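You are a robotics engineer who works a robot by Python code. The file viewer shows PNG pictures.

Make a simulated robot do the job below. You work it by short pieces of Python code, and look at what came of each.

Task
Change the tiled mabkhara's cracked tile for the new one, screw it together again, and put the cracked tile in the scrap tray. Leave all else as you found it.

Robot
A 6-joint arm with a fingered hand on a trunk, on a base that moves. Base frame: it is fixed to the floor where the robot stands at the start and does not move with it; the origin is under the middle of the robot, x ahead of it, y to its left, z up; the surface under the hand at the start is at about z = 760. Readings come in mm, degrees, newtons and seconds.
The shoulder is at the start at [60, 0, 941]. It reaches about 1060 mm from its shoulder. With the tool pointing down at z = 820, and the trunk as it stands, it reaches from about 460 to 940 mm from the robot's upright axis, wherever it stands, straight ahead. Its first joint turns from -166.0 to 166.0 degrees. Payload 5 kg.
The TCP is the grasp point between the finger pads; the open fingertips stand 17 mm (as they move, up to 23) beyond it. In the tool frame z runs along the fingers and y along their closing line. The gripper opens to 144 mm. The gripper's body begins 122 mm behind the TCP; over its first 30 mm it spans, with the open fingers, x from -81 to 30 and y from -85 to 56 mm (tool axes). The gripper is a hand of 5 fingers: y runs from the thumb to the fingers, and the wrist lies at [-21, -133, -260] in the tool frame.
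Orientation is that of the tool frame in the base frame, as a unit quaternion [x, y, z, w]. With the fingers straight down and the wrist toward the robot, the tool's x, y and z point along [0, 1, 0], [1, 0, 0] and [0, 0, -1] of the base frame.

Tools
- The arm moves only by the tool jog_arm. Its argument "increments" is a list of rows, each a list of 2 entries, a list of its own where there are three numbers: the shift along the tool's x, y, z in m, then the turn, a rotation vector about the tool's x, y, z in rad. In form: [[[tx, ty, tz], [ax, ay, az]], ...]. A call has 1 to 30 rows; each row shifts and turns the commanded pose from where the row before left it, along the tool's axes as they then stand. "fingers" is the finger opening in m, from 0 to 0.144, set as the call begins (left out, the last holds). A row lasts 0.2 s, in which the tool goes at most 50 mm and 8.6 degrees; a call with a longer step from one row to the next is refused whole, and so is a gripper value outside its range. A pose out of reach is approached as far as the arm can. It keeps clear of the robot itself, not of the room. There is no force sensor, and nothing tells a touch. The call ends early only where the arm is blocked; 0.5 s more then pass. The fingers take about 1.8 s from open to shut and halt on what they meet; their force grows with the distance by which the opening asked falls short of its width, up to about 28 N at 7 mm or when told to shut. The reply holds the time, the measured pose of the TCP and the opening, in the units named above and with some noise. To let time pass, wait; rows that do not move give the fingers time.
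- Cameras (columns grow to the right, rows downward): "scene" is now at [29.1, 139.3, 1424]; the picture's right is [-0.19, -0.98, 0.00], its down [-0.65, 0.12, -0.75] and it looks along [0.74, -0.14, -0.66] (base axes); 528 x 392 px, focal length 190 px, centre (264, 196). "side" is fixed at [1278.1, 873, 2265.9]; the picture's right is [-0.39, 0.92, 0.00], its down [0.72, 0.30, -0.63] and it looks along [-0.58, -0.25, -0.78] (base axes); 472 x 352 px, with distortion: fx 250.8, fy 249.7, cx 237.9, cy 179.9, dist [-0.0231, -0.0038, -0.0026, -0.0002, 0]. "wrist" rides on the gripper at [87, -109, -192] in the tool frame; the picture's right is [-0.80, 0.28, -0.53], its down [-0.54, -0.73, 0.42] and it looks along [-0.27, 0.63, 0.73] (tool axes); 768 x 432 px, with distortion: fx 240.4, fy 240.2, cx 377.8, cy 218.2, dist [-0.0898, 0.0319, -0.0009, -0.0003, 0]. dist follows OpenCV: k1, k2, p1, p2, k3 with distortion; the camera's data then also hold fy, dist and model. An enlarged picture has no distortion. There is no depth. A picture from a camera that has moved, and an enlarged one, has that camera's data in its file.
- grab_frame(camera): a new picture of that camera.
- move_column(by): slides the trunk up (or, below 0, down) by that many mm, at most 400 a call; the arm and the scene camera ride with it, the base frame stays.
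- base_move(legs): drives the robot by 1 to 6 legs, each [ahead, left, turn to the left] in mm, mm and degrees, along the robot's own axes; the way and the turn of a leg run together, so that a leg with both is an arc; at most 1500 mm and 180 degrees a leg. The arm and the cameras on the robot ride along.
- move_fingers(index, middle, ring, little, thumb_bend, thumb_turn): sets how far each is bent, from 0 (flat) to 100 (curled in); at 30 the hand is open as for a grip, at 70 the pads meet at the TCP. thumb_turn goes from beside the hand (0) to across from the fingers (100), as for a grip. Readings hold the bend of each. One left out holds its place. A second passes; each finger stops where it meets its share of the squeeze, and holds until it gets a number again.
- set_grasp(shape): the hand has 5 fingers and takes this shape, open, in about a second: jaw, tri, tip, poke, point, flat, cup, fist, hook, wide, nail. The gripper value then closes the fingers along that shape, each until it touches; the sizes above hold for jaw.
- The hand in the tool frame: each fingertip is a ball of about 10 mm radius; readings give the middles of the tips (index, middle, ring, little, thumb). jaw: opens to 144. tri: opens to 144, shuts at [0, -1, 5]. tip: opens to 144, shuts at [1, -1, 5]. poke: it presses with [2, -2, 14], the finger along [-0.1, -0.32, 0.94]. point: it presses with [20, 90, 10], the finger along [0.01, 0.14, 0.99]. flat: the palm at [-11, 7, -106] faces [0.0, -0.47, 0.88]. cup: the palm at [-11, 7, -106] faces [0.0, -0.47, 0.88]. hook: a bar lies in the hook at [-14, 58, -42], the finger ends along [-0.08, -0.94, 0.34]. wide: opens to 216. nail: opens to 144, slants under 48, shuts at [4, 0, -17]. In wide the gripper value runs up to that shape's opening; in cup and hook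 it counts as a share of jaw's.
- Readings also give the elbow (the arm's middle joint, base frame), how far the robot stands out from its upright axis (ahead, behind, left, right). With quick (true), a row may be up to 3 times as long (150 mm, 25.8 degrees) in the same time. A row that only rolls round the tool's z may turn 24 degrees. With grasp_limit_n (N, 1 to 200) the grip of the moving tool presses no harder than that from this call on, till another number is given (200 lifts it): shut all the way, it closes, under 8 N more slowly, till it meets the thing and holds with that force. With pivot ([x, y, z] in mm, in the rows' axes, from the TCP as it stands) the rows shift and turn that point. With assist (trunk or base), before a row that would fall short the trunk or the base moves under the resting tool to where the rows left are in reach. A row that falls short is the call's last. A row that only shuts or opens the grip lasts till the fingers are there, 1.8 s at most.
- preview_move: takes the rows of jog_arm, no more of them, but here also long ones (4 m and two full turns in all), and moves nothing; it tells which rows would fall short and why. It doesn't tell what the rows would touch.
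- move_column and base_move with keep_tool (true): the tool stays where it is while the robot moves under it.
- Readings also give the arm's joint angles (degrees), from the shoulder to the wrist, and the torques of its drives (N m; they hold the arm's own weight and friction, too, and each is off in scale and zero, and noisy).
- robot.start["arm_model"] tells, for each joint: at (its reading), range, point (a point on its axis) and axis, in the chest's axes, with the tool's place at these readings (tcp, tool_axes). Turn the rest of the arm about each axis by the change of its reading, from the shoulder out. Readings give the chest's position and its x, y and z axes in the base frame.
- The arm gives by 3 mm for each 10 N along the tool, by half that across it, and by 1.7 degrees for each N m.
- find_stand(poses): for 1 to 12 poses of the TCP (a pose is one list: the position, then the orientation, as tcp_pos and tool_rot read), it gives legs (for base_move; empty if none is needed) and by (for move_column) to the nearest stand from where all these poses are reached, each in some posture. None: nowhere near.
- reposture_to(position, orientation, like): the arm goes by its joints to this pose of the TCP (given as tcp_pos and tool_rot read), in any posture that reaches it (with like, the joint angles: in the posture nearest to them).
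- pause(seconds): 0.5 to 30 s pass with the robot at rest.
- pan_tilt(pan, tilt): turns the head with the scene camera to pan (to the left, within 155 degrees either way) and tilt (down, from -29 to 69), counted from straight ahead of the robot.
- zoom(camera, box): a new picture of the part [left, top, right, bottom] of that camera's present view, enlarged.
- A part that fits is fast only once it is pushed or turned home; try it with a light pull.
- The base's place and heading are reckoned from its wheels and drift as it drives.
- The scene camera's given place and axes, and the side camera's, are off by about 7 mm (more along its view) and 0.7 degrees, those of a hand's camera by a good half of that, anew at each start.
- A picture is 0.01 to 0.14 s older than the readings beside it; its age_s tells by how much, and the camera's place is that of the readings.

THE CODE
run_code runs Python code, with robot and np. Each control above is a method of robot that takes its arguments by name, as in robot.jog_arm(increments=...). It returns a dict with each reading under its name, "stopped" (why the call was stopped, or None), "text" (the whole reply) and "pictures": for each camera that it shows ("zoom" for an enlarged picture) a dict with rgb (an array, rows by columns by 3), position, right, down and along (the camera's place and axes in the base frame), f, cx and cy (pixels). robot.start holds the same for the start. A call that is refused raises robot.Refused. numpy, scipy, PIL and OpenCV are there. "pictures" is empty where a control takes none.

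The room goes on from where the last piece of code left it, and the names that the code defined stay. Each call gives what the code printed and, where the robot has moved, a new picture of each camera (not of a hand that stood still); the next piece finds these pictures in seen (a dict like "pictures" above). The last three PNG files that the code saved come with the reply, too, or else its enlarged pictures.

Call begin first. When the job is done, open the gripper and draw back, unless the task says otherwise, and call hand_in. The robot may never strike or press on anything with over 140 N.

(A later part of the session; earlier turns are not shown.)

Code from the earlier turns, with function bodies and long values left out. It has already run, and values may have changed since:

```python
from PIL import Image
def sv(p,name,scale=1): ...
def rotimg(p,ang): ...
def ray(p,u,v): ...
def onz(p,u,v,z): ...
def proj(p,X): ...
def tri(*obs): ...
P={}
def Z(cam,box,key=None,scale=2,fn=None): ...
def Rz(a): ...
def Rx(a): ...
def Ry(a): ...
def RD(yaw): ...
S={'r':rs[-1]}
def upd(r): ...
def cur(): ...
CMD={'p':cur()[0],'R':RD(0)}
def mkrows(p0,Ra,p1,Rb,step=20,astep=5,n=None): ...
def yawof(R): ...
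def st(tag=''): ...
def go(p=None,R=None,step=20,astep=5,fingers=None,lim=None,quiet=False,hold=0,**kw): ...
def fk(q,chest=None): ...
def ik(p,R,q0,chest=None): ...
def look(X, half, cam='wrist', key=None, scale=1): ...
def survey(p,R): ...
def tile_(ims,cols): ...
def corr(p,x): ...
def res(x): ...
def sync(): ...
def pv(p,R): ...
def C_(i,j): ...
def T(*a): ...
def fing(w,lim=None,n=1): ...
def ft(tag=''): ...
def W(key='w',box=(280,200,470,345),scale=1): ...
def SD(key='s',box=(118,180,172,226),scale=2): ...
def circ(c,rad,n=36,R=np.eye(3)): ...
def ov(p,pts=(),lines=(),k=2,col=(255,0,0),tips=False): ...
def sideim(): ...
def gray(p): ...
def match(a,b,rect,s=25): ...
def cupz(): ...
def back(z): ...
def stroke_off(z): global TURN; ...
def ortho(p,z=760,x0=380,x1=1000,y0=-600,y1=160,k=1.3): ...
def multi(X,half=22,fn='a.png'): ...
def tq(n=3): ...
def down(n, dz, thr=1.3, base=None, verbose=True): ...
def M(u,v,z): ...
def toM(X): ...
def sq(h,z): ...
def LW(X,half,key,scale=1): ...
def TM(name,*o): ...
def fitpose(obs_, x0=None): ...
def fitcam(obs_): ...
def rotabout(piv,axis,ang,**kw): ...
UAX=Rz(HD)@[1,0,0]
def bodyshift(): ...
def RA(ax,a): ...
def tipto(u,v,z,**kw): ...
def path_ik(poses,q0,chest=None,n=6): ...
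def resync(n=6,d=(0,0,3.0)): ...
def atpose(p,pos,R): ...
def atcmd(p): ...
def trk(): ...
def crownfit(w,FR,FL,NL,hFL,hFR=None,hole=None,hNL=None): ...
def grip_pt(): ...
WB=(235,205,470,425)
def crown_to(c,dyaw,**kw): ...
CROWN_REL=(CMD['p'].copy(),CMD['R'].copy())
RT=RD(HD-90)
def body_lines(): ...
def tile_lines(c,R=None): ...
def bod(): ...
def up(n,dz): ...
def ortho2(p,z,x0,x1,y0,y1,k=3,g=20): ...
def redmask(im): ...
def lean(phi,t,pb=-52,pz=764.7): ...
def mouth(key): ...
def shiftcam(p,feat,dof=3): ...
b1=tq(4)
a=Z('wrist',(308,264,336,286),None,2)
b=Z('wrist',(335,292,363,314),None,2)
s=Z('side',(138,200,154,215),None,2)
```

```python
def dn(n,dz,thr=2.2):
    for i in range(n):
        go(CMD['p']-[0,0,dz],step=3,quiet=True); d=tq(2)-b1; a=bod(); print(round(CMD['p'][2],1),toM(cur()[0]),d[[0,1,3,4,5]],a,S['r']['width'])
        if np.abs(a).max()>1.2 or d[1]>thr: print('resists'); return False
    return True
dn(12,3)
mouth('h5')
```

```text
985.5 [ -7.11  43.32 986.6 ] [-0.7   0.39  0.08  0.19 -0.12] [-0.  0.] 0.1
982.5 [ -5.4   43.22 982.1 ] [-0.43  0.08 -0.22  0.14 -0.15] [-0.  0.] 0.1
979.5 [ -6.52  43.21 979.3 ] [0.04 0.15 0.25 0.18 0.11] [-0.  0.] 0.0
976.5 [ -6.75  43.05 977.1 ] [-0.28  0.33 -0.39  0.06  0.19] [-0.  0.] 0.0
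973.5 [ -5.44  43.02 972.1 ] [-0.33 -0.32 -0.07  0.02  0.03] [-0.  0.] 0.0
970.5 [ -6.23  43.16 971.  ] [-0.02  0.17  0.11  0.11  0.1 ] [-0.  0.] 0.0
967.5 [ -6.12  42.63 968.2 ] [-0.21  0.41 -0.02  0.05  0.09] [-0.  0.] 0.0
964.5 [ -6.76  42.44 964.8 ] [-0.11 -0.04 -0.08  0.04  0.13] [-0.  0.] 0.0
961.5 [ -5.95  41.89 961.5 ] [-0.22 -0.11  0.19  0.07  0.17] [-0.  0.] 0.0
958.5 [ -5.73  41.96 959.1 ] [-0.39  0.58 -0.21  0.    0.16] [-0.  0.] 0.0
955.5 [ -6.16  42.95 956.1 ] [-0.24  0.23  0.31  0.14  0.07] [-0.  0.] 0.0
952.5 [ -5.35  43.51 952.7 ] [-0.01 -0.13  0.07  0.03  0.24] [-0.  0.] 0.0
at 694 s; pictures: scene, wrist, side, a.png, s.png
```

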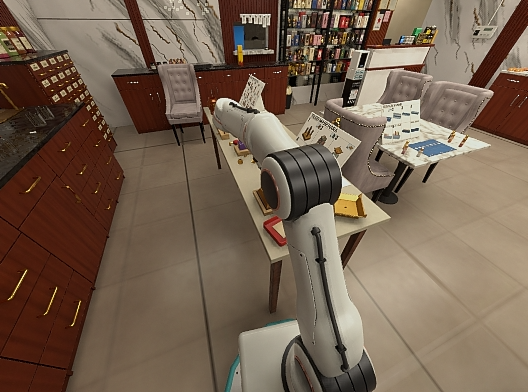

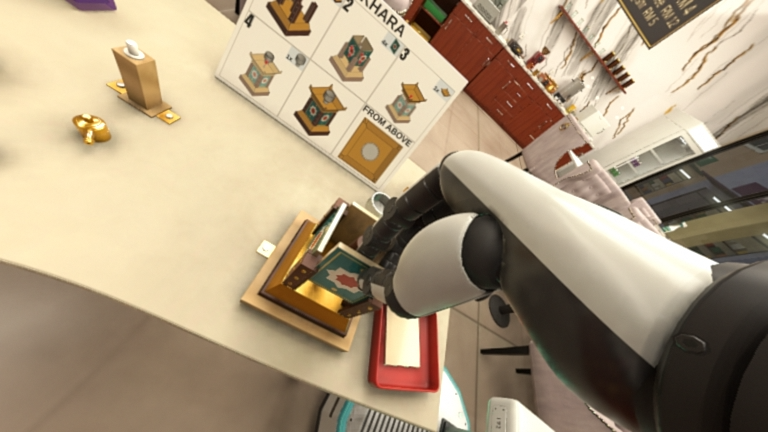

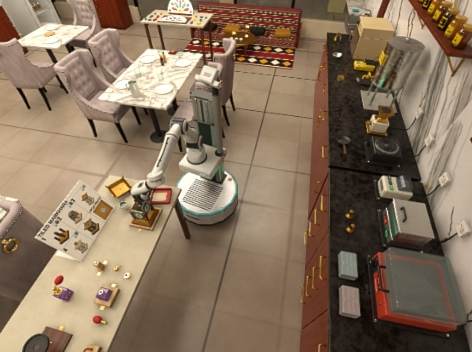

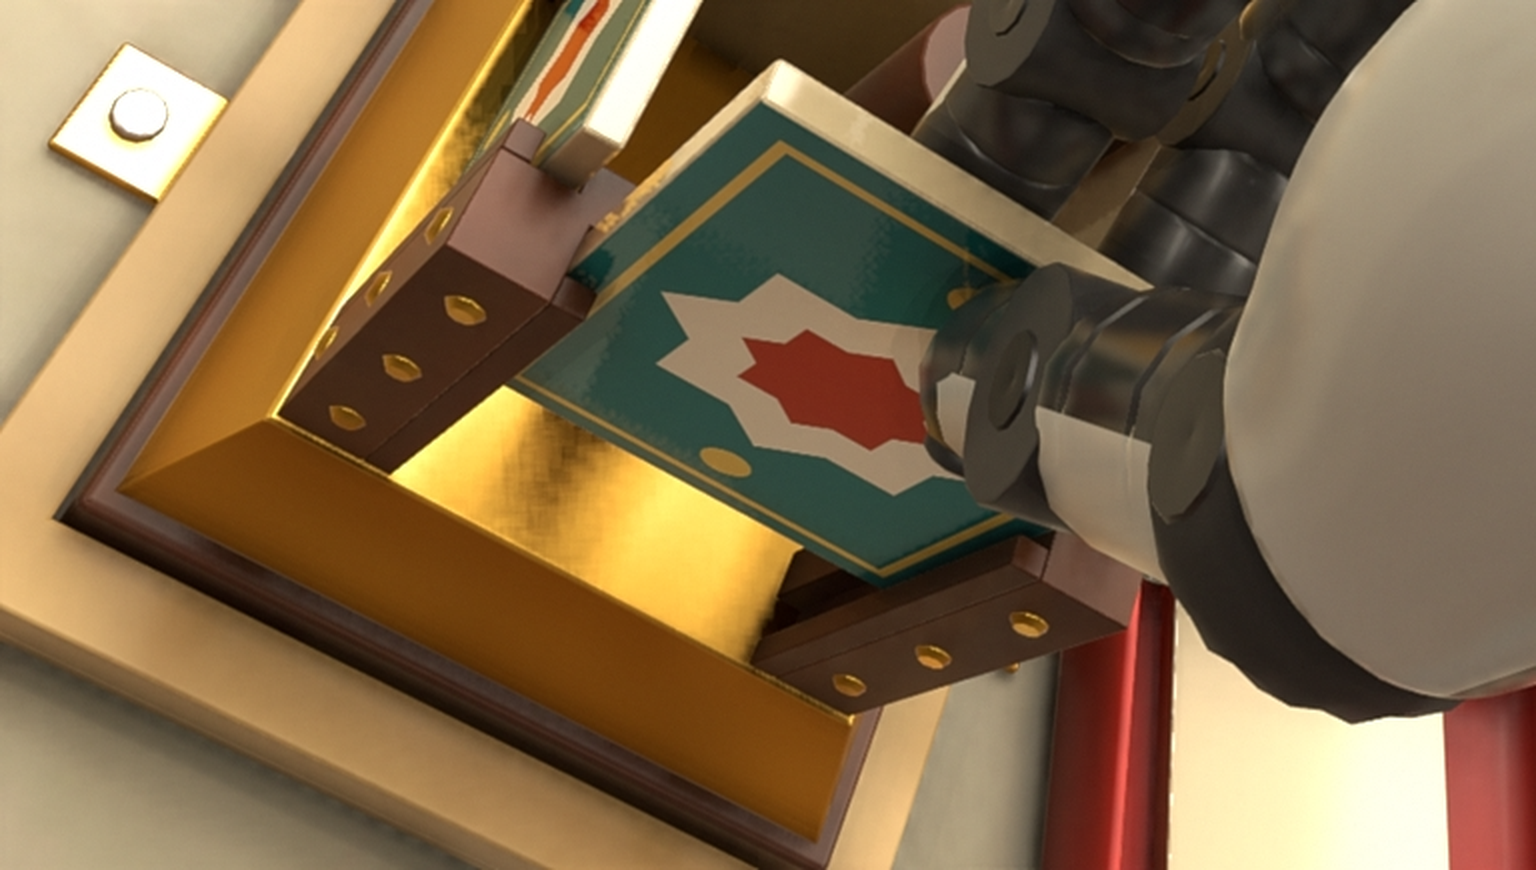

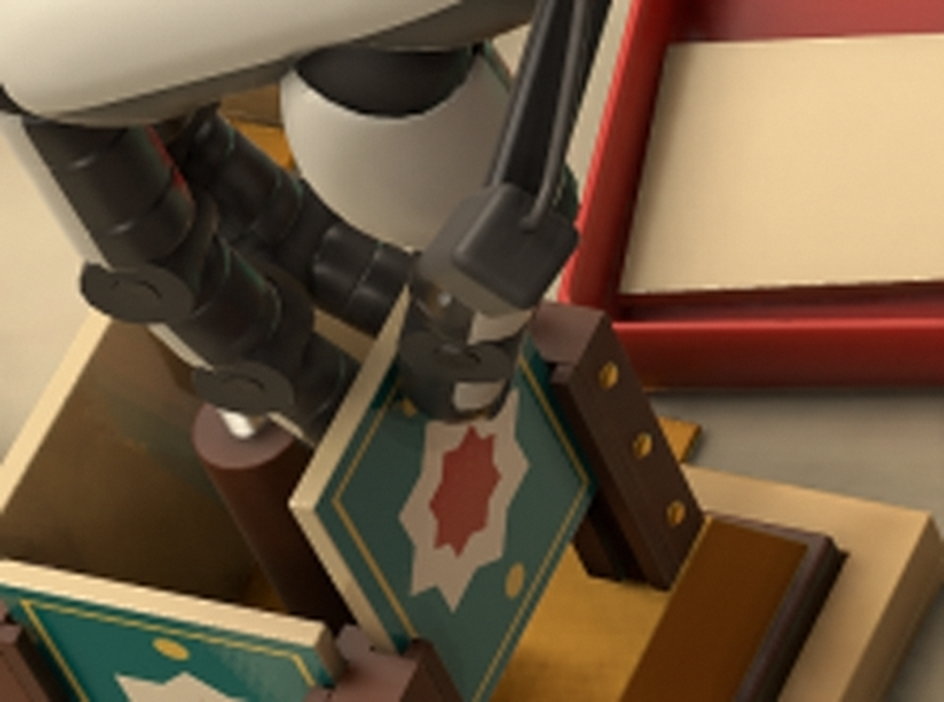

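```python
go(M(-5.9,43.8,951),quiet=True)
ok=dn(6,3)
if ok:
    for i in range(4):
        rotabout(grip_pt(),UAX,-2,quiet=True); d=tq(2)-b1; a=bod(); print(toM(CMD['p']),d[[0,1,3,4,5]],a,S['r']['width'])
        if np.abs(a).max()>1.2: break
mouth('h6')
```

```text
948.0 [ -6.56  43.02 947.3 ] [-0.34 -0.3   0.    0.23  0.29] [-0.  0.] 0.0
945.0 [ -6.75  43.05 945.  ] [-0.38 -0.21  0.19  0.2   0.31] [-0.  0.] 0.0
942.0 [ -6.4  43.9 941.7] [-0.45 -0.26  0.13  0.17  0.35] [-0.  0.] 0.0
939.0 [ -6.9   43.38 938.5 ] [-0.16 -0.38  0.21  0.17  0.39] [-0.  0.] 0.0
936.0 [ -6.06  43.54 936.5 ] [-0.16 -0.2   0.05  0.18  0.34] [-0.  0.] 0.0
933.0 [ -7.25  43.14 932.9 ] [-0.3  -0.12 -0.05  0.11  0.4 ] [-0.  0.] 0.0
[ -5.9   43.94 932.96] [-0.04 -0.03  0.05 -0.12  0.17] [-0.  0.] 0.0
[ -5.9   44.07 932.91] [ 0.06  0.02 -0.05 -0.18  0.19] [-0.  0.] 0.0
[ -5.9   44.21 932.86] [ 0.32  0.17  0.18 -0.47  0.33] [-0.1  0. ] 0.0
[ -5.9   44.34 932.8 ] [ 0.7   0.61  0.36 -0.59  0.43] [-0.1  0. ] 0.0
at 705 s; pictures: scene, wrist, side, a.png, s.png
```

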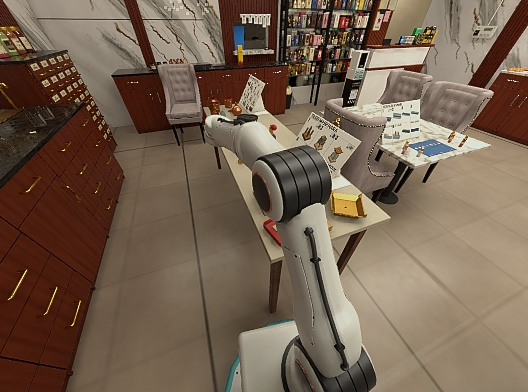

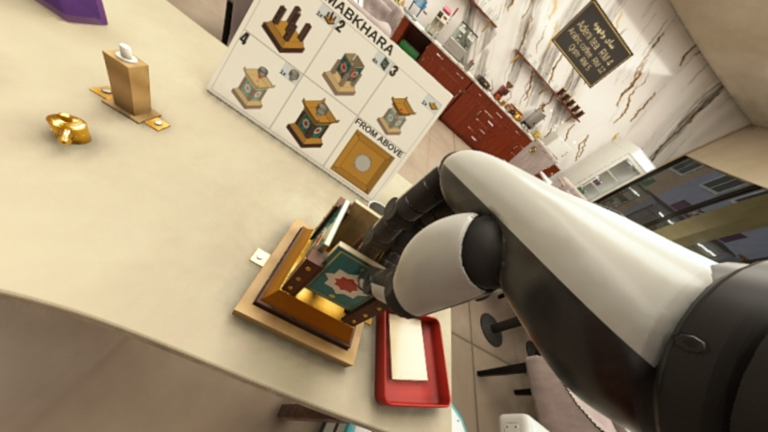

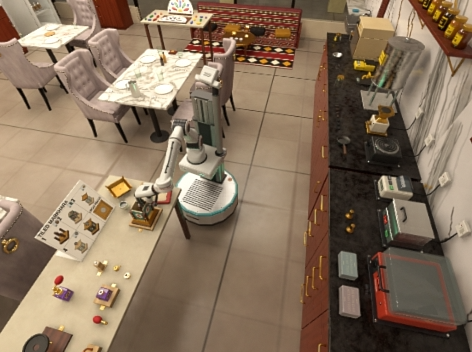

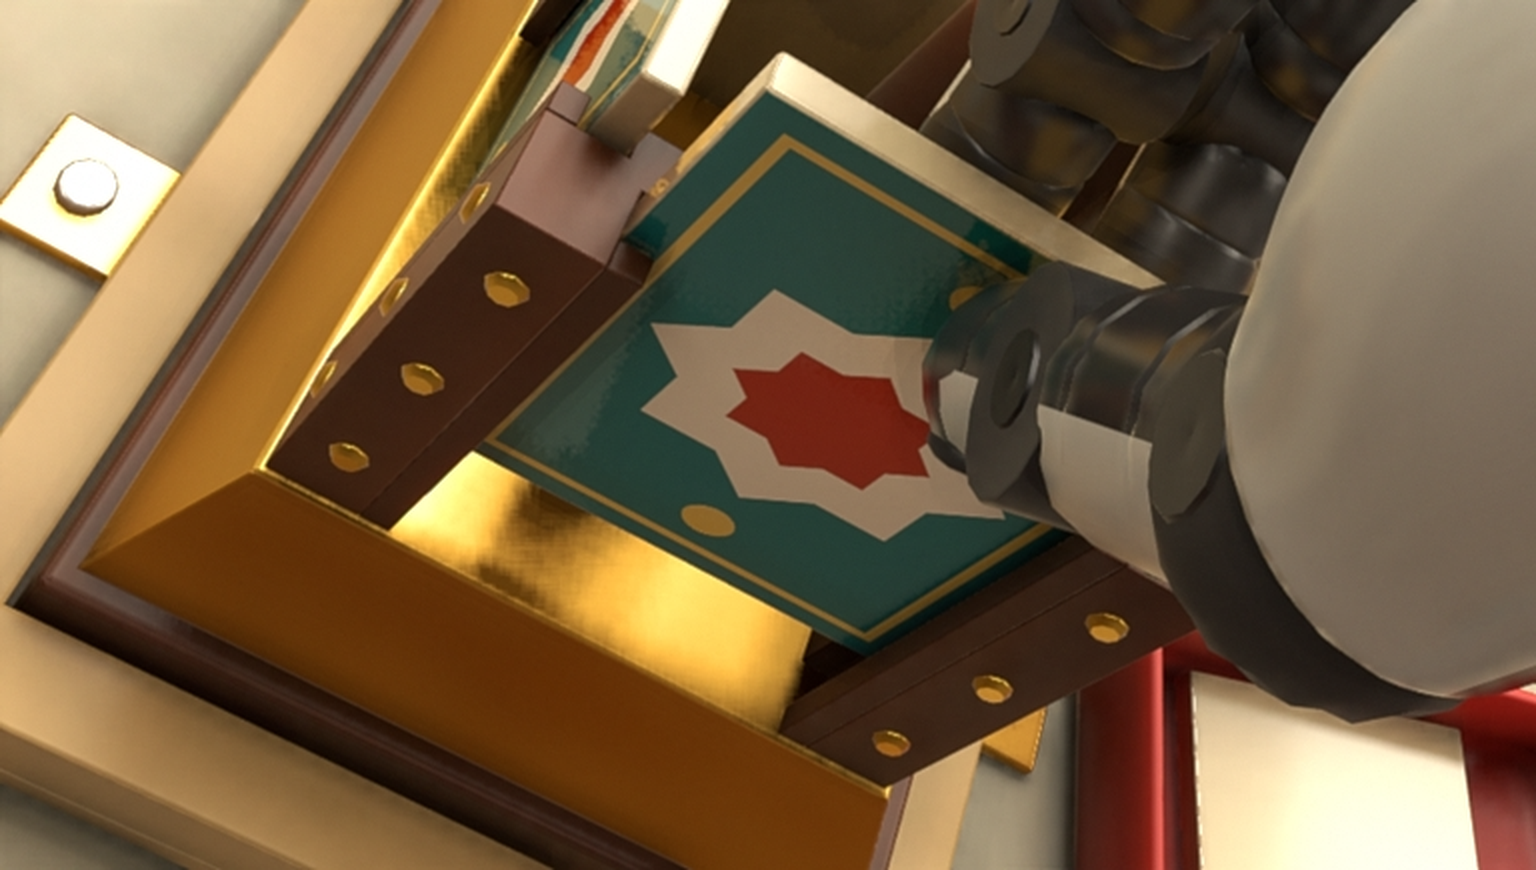

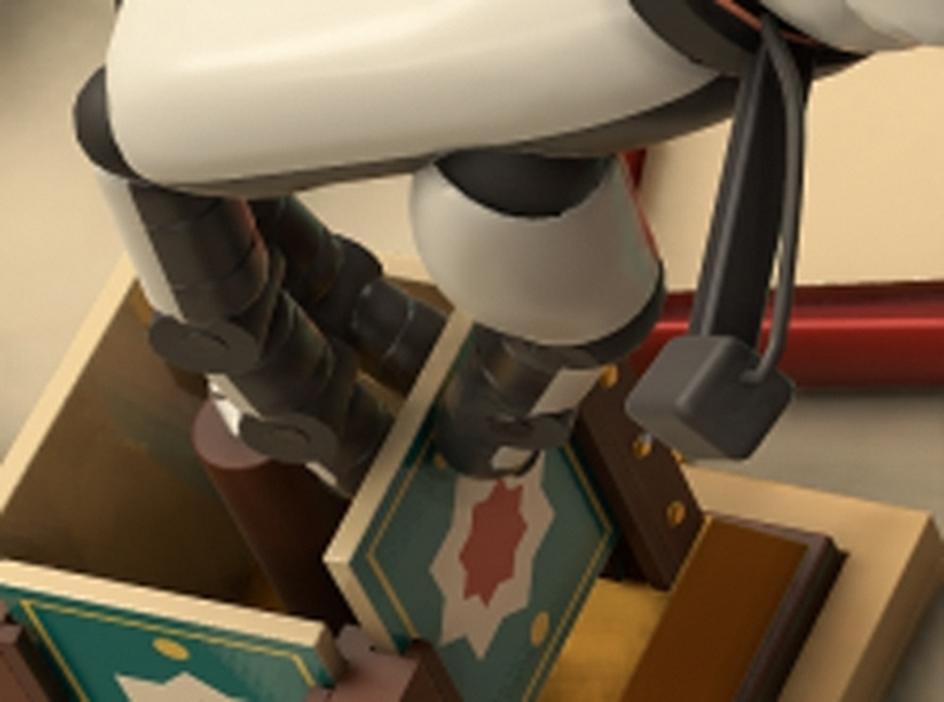

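```python
go(M(-6.2,45.1,931),quiet=True)
b1=tq(4)
ok=dn(5,3)
if ok: ok=dn(4,1.0,thr=1.8)
mouth('h7')
```

```text
928.0 [ -6.02  45.46 928.2 ] [ 0.26  0.31 -0.29 -0.05 -0.42] [-0.1  0.1] 0.0
925.0 [ -6.27  43.47 924.6 ] [ 0.18  0.22 -0.4  -0.11 -0.56] [-0.1  0.1] 0.0
922.0 [ -5.92  45.44 921.6 ] [ 0.12 -0.42  0.01 -0.1  -0.11] [-0.1  0.1] 0.0
919.0 [ -6.68  45.17 919.1 ] [ 0.2   0.56 -0.61 -0.11 -0.49] [-0.1  0.1] 0.0
916.0 [ -6.12  44.36 915.  ] [ 0.14  0.44 -0.37 -0.11 -0.69] [-0.1  0.1] 0.0
915.0 [ -6.13  44.26 914.6 ] [ 0.24  0.92 -0.41 -0.08 -0.71] [-0.1  0.1] 0.0
914.0 [ -7.17  45.26 913.3 ] [ 0.16 -0.31 -0.42 -0.09  0.06] [-0.1  0.1] 0.0
913.0 [ -7.11  45.05 913.3 ] [ 0.57 -0.03 -0.96 -0.25 -0.3 ] [-0.2  0.1] 0.0
912.0 [ -6.17  45.18 912.7 ] [ 0.66 -0.63  0.   -0.09  0.02] [-0.2  0.1] 0.0
at 716 s; pictures: scene, wrist, side, a.png, s.png
```

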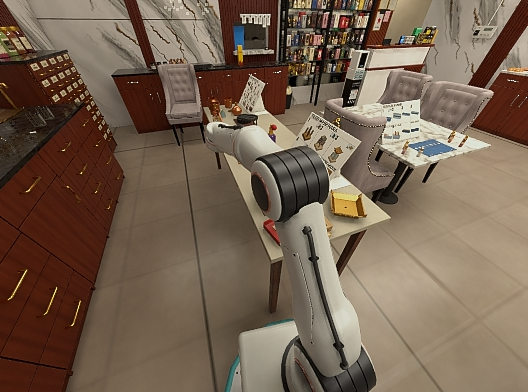

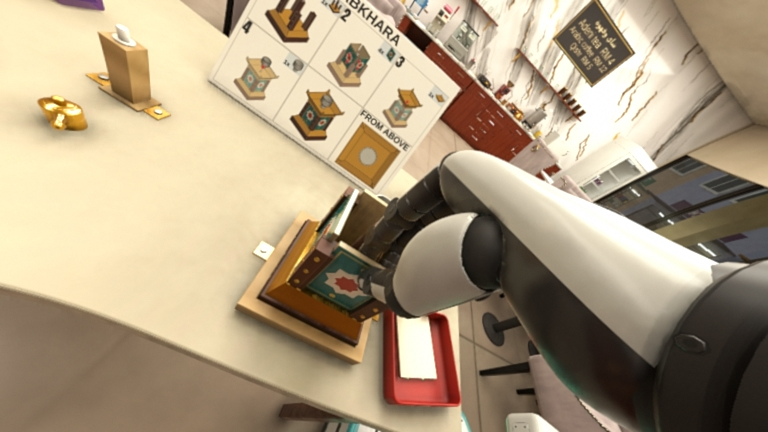

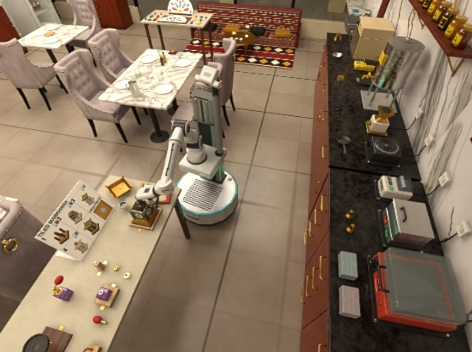

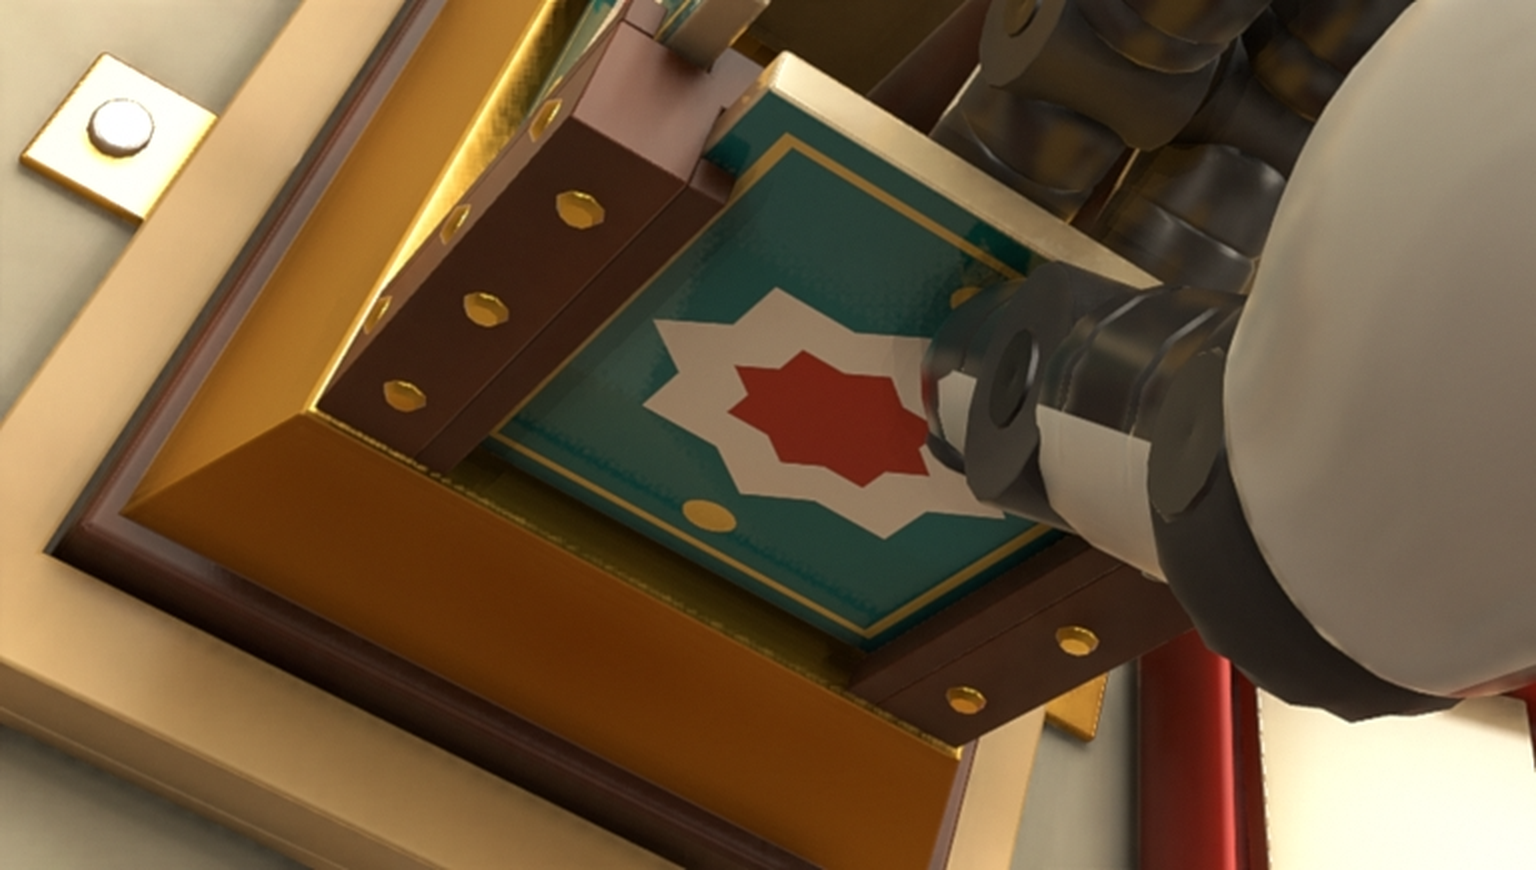

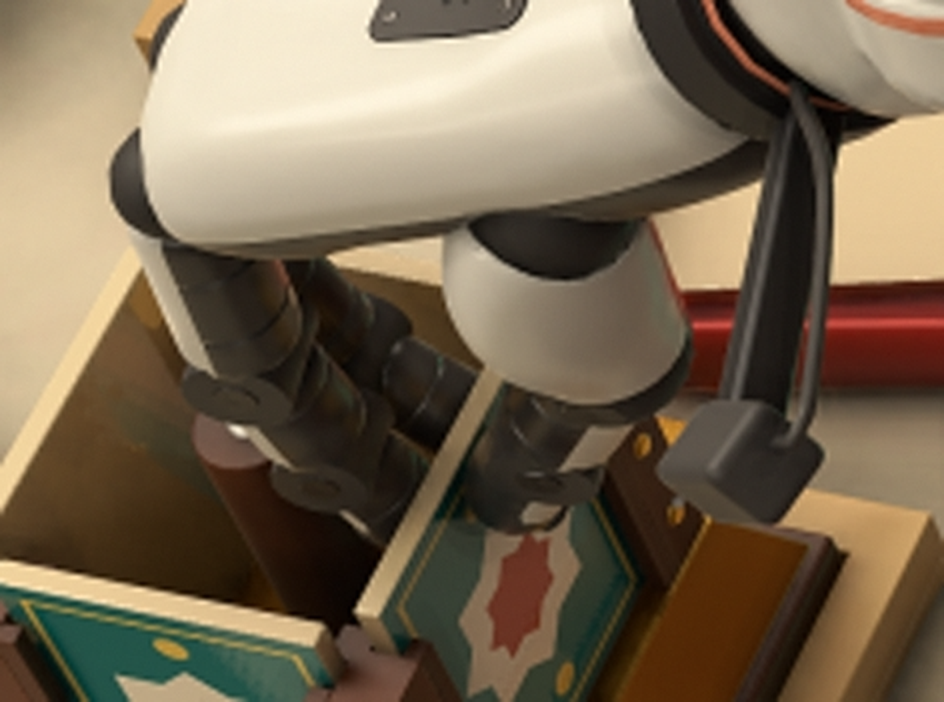

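```python
go(M(-6.2,45.5,912),quiet=True)
ok=dn(3,0.8,thr=1.5)
mouth('h8')
print(match(P['h7'],P['h8'],(660,290,900,520),s=30))
```

```text
911.2 [ -5.97  45.76 910.7 ] [-0.68 -0.07  0.25  0.5   0.28] [-0.2  0.1] 0.0
910.4 [ -5.95  45.85 910.4 ] [-1.96  1.09  0.68  1.    0.22] [-0.2  0.1] 0.0
909.6 [ -6.18  45.69 910.2 ] [-0.75  1.41  1.24  1.    0.58] [-0.1  0.1] 0.3
(array([ 0.87, -2.83], dtype=float32), 0.9964997172355652)
at 719 s; pictures: scene, wrist, side, a.png, s.png
```

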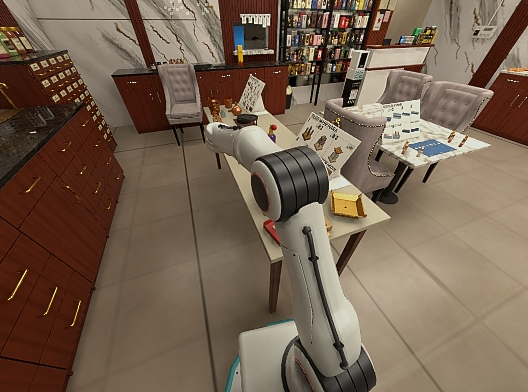

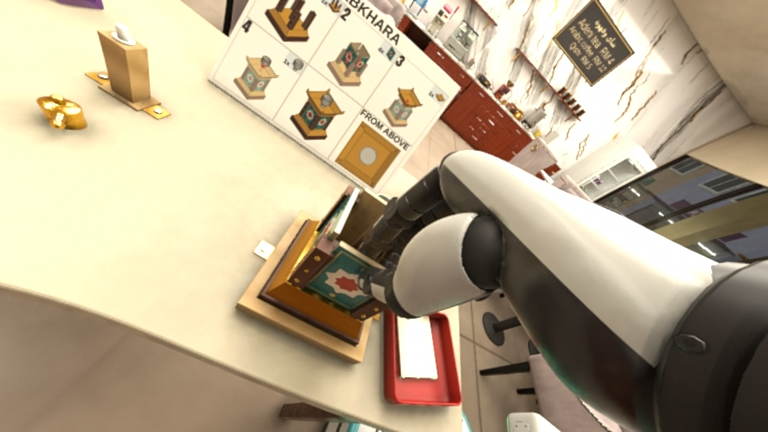

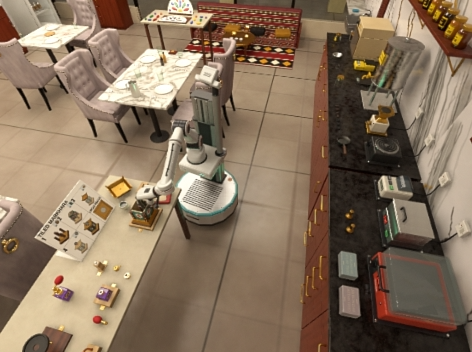

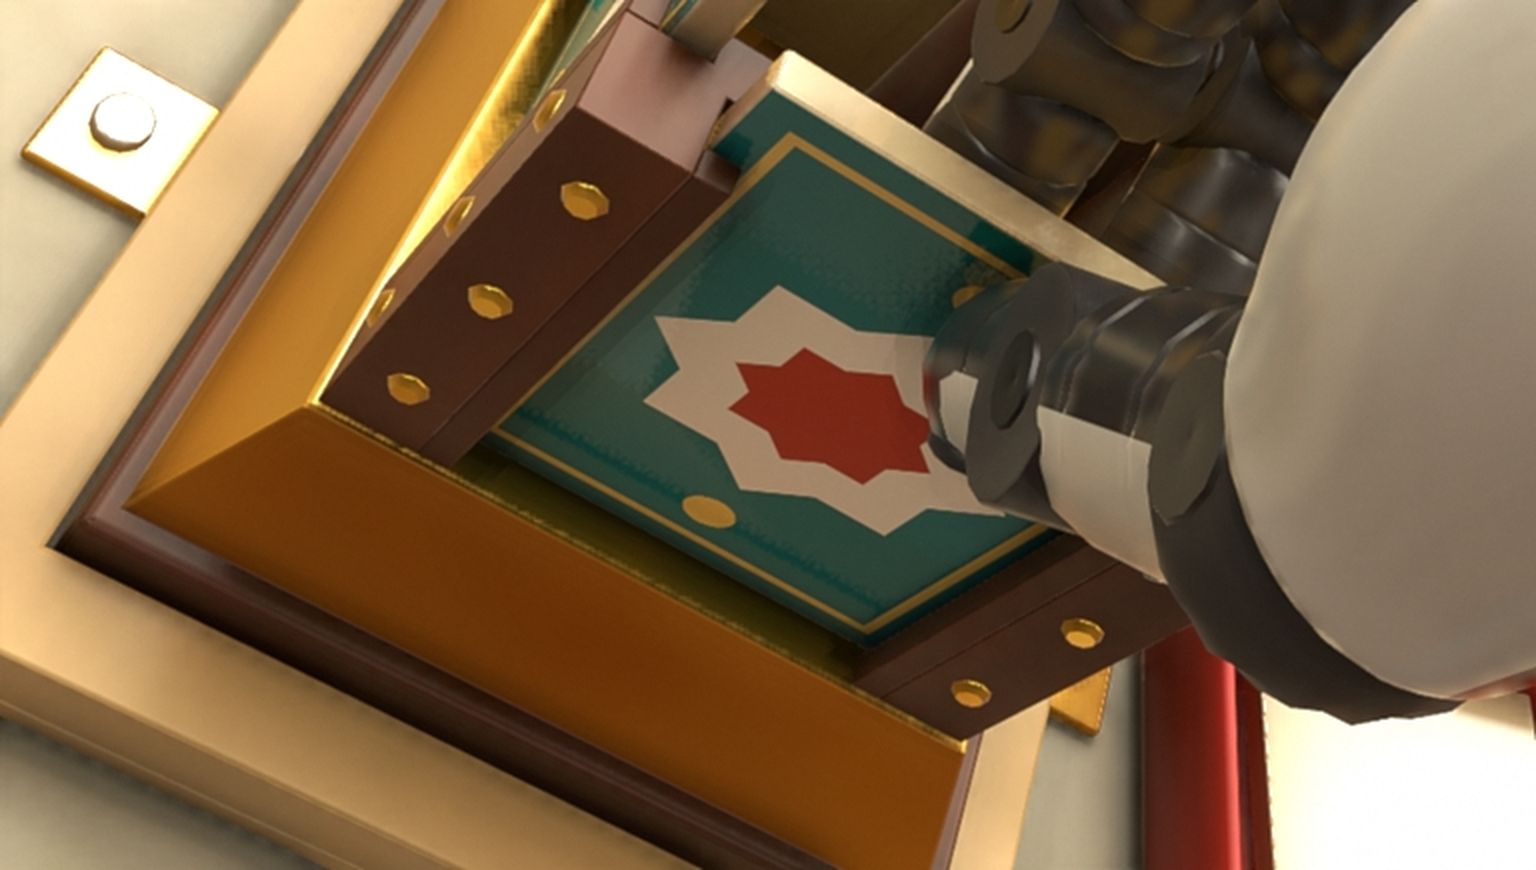

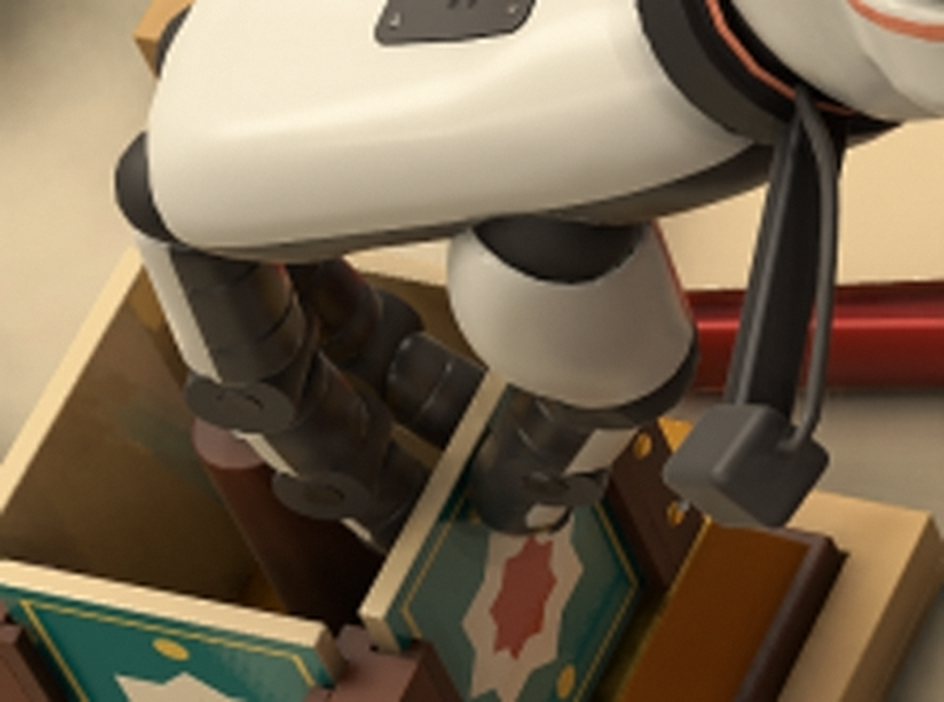

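```python
go(M(-6.2,45.0,911.3),quiet=True)
fing(7); print(tq(2)-b1,bod(),S['r']['width'])
fing(12); print(tq(2)-b1,bod(),S['r']['width'])
b1=tq(3)
ok=up(7,4)
if ok:
    fing(30)
    go(CMD['p']+[0,0,50])
P['h9']=SD('s')
print(bod())
```

```text
[ 0.26 -0.07 -0.09  0.22  0.32  0.29 -0.02] [-0.1  0.1] 7.5
[-0.21  0.35 -0.16  0.46  0.26  0.32  0.  ] [-0.1  0.1] 12.8
915.3 [ -6.41  45.53 915.1 ] [-0.29 -0.17  0.29  0.01 -0.01] [-0.1  0.1] 12.8
919.3 [ -6.69  45.68 918.6 ] [ 0.14 -0.65  0.22 -0.01  0.01] [-0.1  0.1] 12.8
923.3 [ -6.14  45.38 922.3 ] [-0.02 -0.15 -0.13 -0.01 -0.  ] [-0.1  0.1] 12.8
927.3 [ -6.68  46.9  927.  ] [-0.13 -0.13 -0.03 -0.03 -0.01] [-0.1  0.1] 12.8
931.3 [ -6.65  46.49 929.2 ] [ 0.21 -0.21  0.04 -0.05 -0.07] [-0.1  0.1] 12.8
935.3 [ -7.62  46.15 934.9 ] [-0.05  0.01  0.12 -0.03 -0.1 ] [-0.1  0.1] 12.8
939.3 [ -7.39  46.31 937.2 ] [-0.1  -0.01 -0.01 -0.03 -0.14] [-0.1  0.1] 12.8
 t 734.0 p [693.3  -0.3 990.4] yaw -79.7 dP [-0.7   0.58  1.1 ] dR [-0.   -0.24  0.29] w 29.8 tq [0.13, -28.81, -0.03, -15.03, -3.16, -1.08, 0.18] stop None
[-0.1  0.1]
at 734 s; pictures: scene, wrist, side, s.png
```

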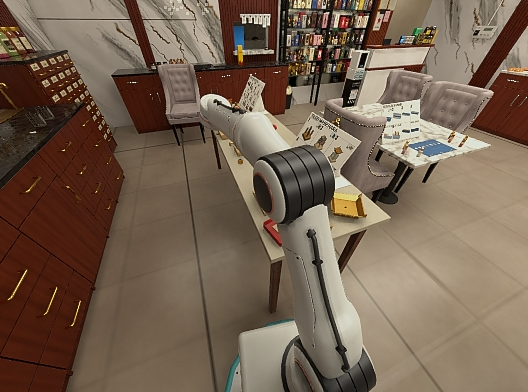

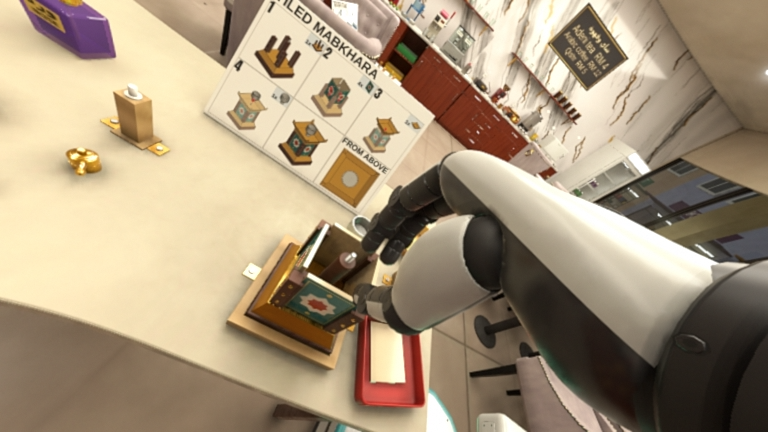

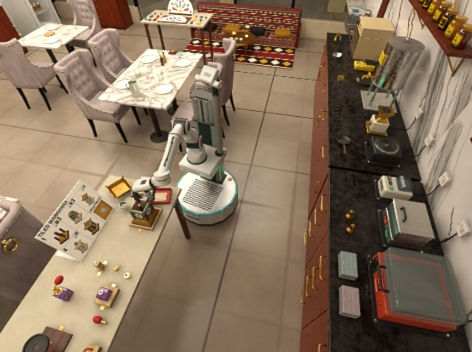

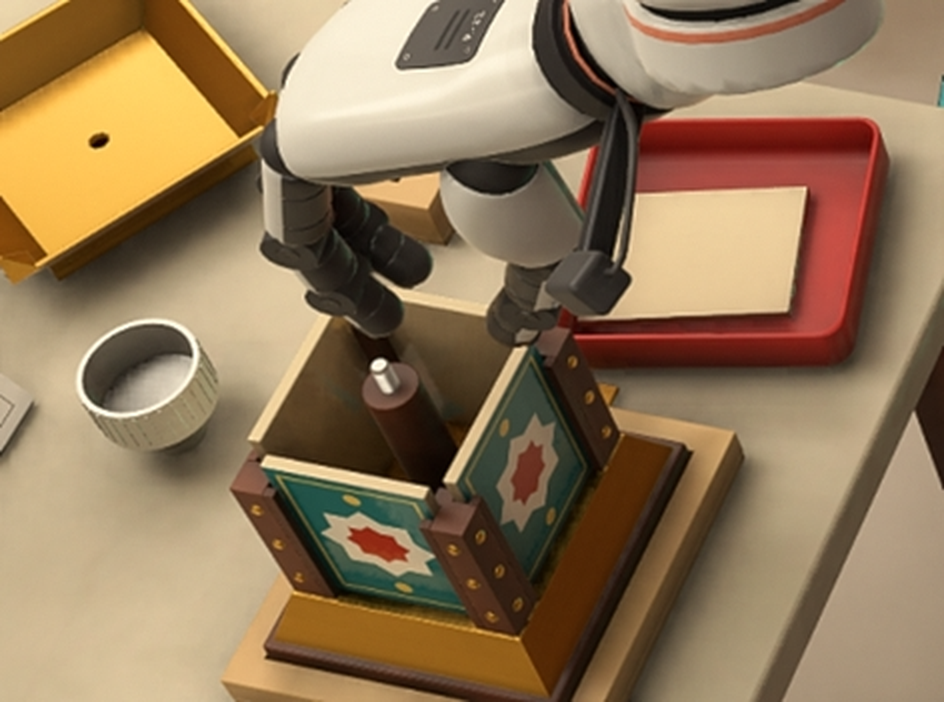

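```python
print(list(P.keys()))
w=atcmd(W(None,(255,205,405,355),2)); P['h10']=w
L=[np.array([M(a,b,917.5) for a,b in [(36.75,46.9),(-36.75,46.9),(-36.75,41.9),(36.75,41.9),(36.75,46.9)]]),
   np.array([M(b,a,917.5) for a,b in [(36.75,46.9),(-36.75,46.9),(-36.75,41.9),(36.75,41.9),(36.75,46.9)]])]
sv(w,'a.png')
Image.fromarray(ov(w,pts=[M(0,0,934)],lines=L,k=1)).save('b.png')
for n in ('CROWN_REL','CROWN_DOWN','CROWN_OFF','U2','V2','Rh','off0','CRP','RC','GP','CUP_PLACE'):
    print(n,globals().get(n))
```

```text
['s0', 'c0', 'w0', 'w', 's', 'c', 's_init', 'cup_grip0', 'cup_free', 'c_cupup', 'a', 'c_cupup2', 'cup_rel', 'k1', 'k2', 'crown_pre', 'crown_grip', 's_crown_grip', 'crown_up', 't_side', 'b', 't_scene', 't_scene2', 'f1', 'f2', 'f3', 'g1', 'g2', 'g3', 'g4', 'g5', 'g6', 'g7', 'g8', 'g9', 'g10', 'g11', 'o1', 'o2', 'o3', 't_grip', 'mouth0', 'mouth0s', 'mouth1', 'mouth1s', 'n1', 'n1c', 'n2', 'n2c', 'n3', 'n4', 'm1', 'm1s', 'h1', 'h1s', 'h2', 'h2s', 'h3', 'h3s', 'h4', 'h4s', 'h5', 'h5s', 'h6', 'h6s', 'h7', 'h7s', 'h8', 'h8s', 'h9']
CROWN_REL (array([ 559.05, -421.8 ,  790.08]), array([[ 0.9 , -0.34,  0.26],
       [-0.43, -0.69,  0.59],
       [-0.03, -0.64, -0.77]]))
CROWN_DOWN (array([ 558.74, -422.46,  788.93]), array([[ 0.91, -0.28,  0.32],
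       [-0.42, -0.55,  0.72],
       [-0.03, -0.79, -0.62]]))
CROWN_OFF (array([ 718.59, -105.28,  958.73]), array([[ 0.98,  0.11, -0.14],
       [ 0.18, -0.61,  0.78],
       [-0.  , -0.79, -0.62]]), array([-2.4 ,  0.25, 22.8 , -0.3 , -1.95,  0.73]))
U2 [ 0.91 -0.42  0.  ]
V2 [0.42 0.91 0.  ]
Rh [[ 0.98  0.11 -0.14]
 [ 0.18 -0.61  0.78]
 [-0.   -0.79 -0.62]]
off0 [ 13.   -61.    12.93]
CRP [ 583. -365.]
RC [[ 0.98  0.14 -0.11]
 [ 0.18 -0.77  0.62]
 [-0.   -0.63 -0.78]]
GP [ 717.73 -106.15  938.21]
CUP_PLACE (array([ 700. , -225. ,  799.4]), array([[-0.42,  0.91,  0.  ],
       [ 0.91,  0.42,  0.  ],
       [ 0.  ,  0.  , -1.  ]]))
at 734 s; pictures: a.png, b.png
```

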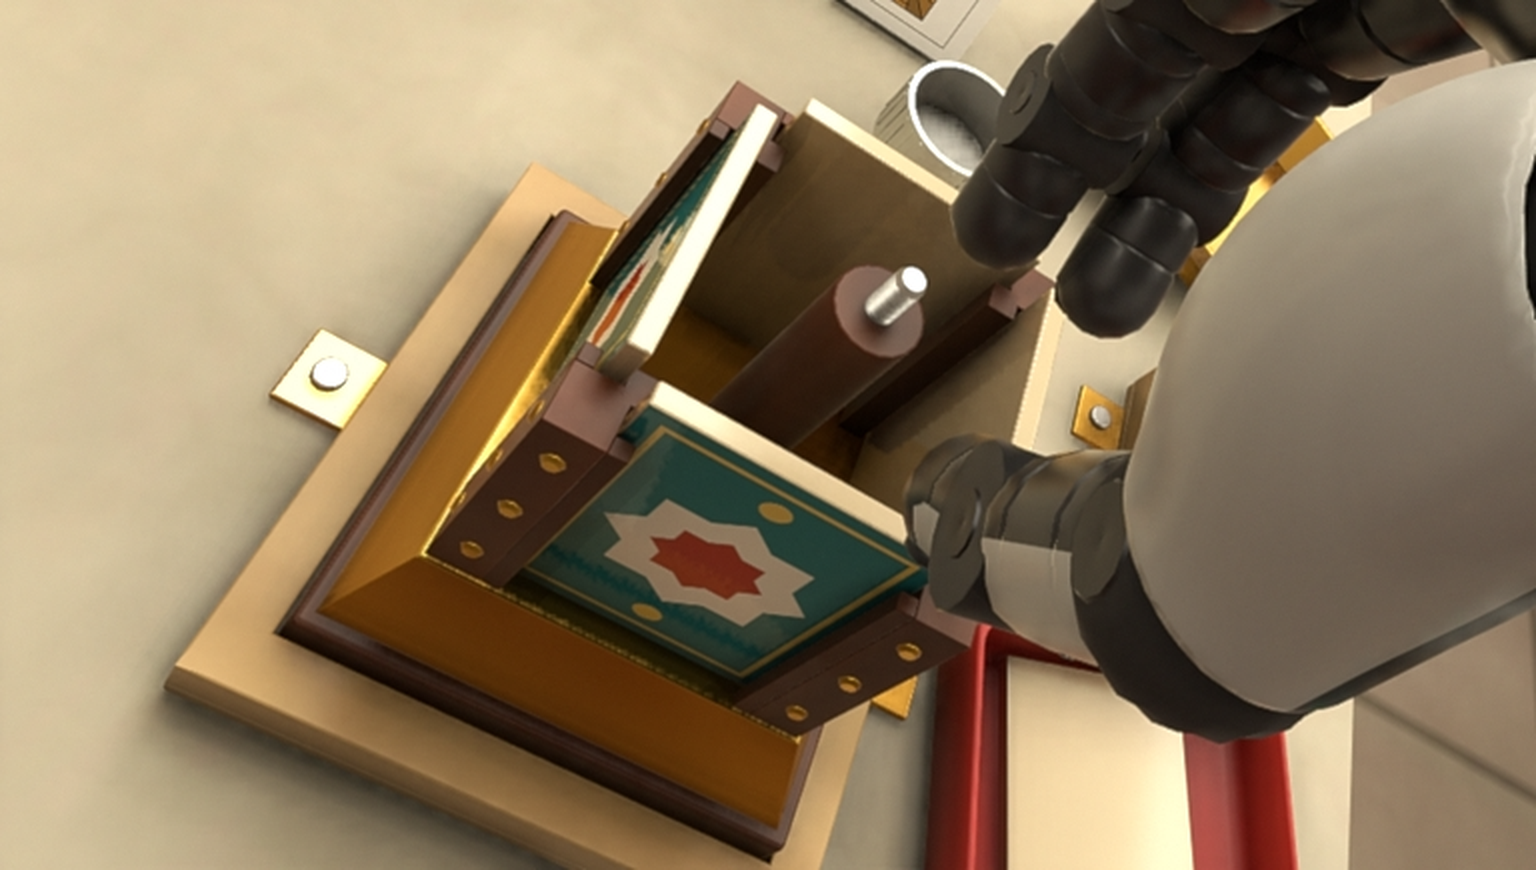

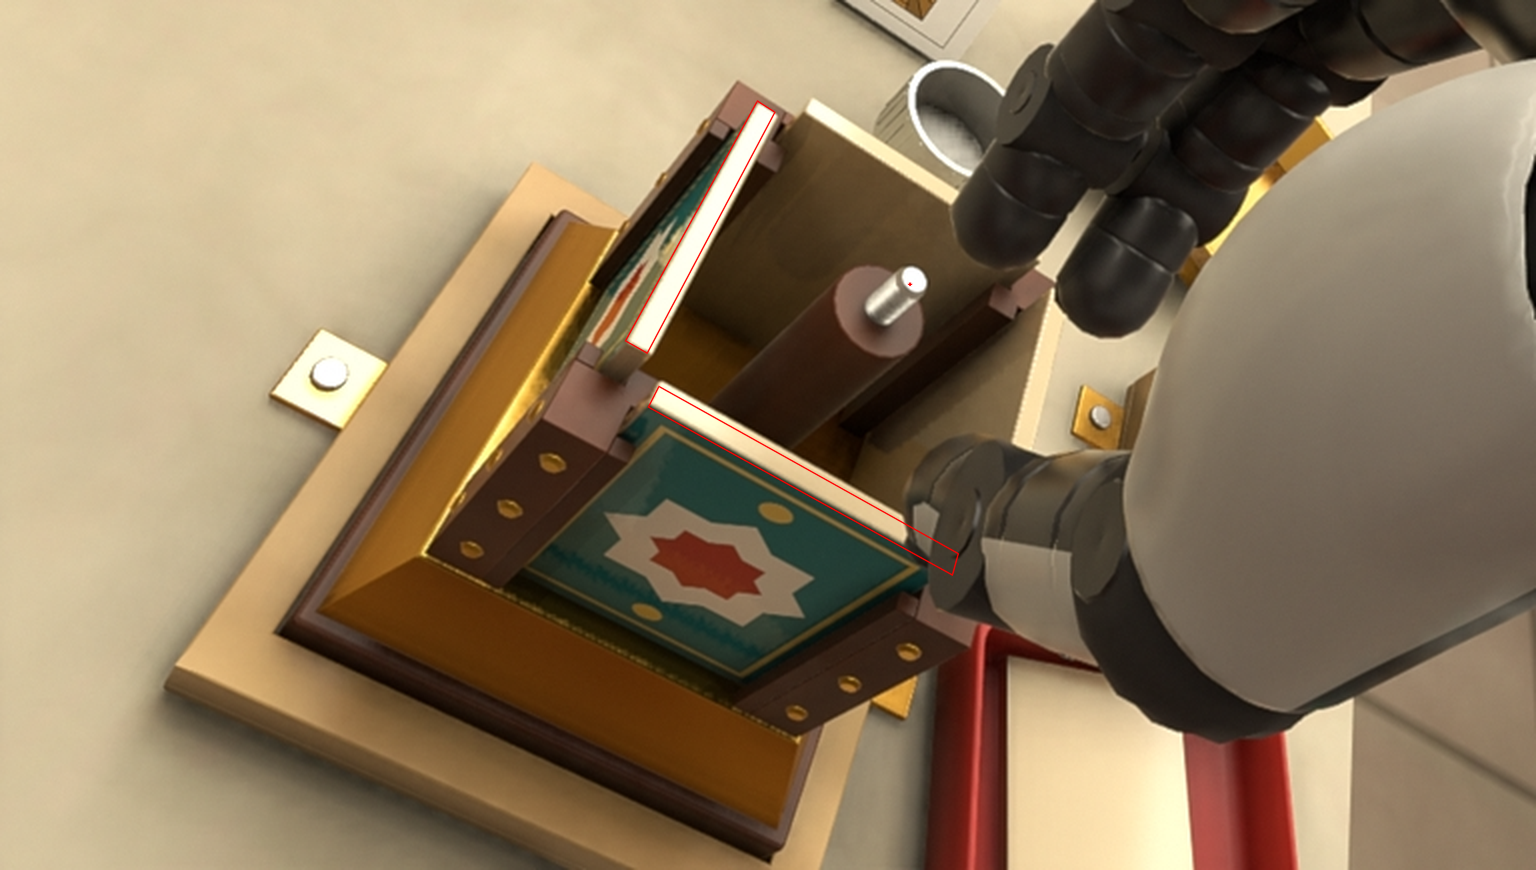

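```python
go([690,-20,1030],quiet=True)
pr,Rr=CROWN_REL
p1=np.array([640,-220,1030.]); R1=Rz(-18)@RA(UAX,20)@RT
print(pv(p1,R1))
go(p1,R1)
p2=pr-45*Rr[:,2]+[0,0,130]
print(pv(p2,Rr))
```

```text
every row is in reach
fingertips at the last pose, as now bent (base frame): [[649.0, -243.0, 1016.0], [624.0, -239.0, 1016.0], [601.0, -232.0, 1106.0], [585.0, -231.0, 1115.0], [643.0, -194.0, 1035.0]]
 t 737.8 p [ 640.4 -219.5 1029.2] yaw -97.8 dP [ 0.4  0.5 -0.8] dR [ 0.19 -0.26  0.05] w 29.8 tq [-0.23, -29.22, -0.49, -15.53, -1.39, -0.76, 0.16] stop None
every row is in reach
fingertips at the last pose, as now bent (base frame): [[551.0, -467.0, 934.0], [528.0, -456.0, 934.0], [498.0, -472.0, 1021.0], [482.0, -469.0, 1030.0], [557.0, -428.0, 968.0]]
at 738 s; pictures: scene, wrist, side
```

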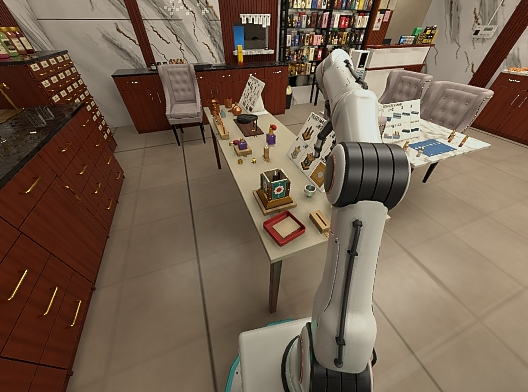

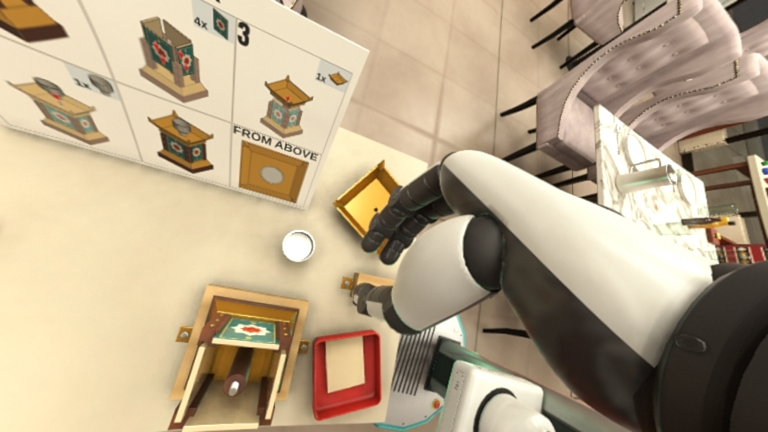

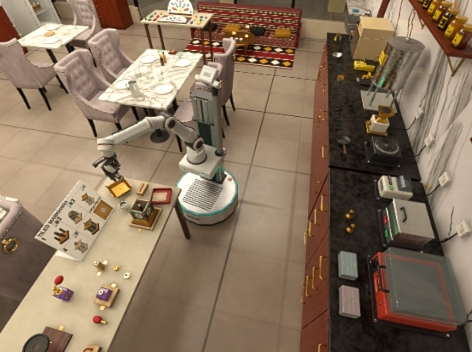

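```python
P['s_open']=SD(None)
P['c_open']=Z('scene',(250,160,300,215),None,2); sv(P['c_open'],'c.png')
go(p2,Rr,quiet=True)
go(pr-45*Rr[:,2]+[0,0,30],fingers=26,quiet=True)
resync(6)
go(pr-45*Rr[:,2],Rr)
P['r1']=atcmd(W(None,WB,2)); sv(P['r1'],'a.png'); sv(P['g11'],'b.png'); print(P['g11']['tcp'],P['g11']['rgb'].shape)
```

```text
resync [-1.23  0.03 -0.24] [0.59 0.63 0.16] [-0.04 -0.   -0.01]
 t 747.4 p [ 547. -448.  825.] yaw -116.4 dP [-0.53  0.34  0.46] dR [ 0.15 -0.17  0.  ] w 25.1 tq [-0.24, -34.55, -0.12, -14.62, 0.0, 0.01, 0.1] stop None
[ 559.05 -421.8   790.08] (870, 1536, 3)
at 747 s; pictures: scene, wrist, side, c.png, a.png, b.png
```

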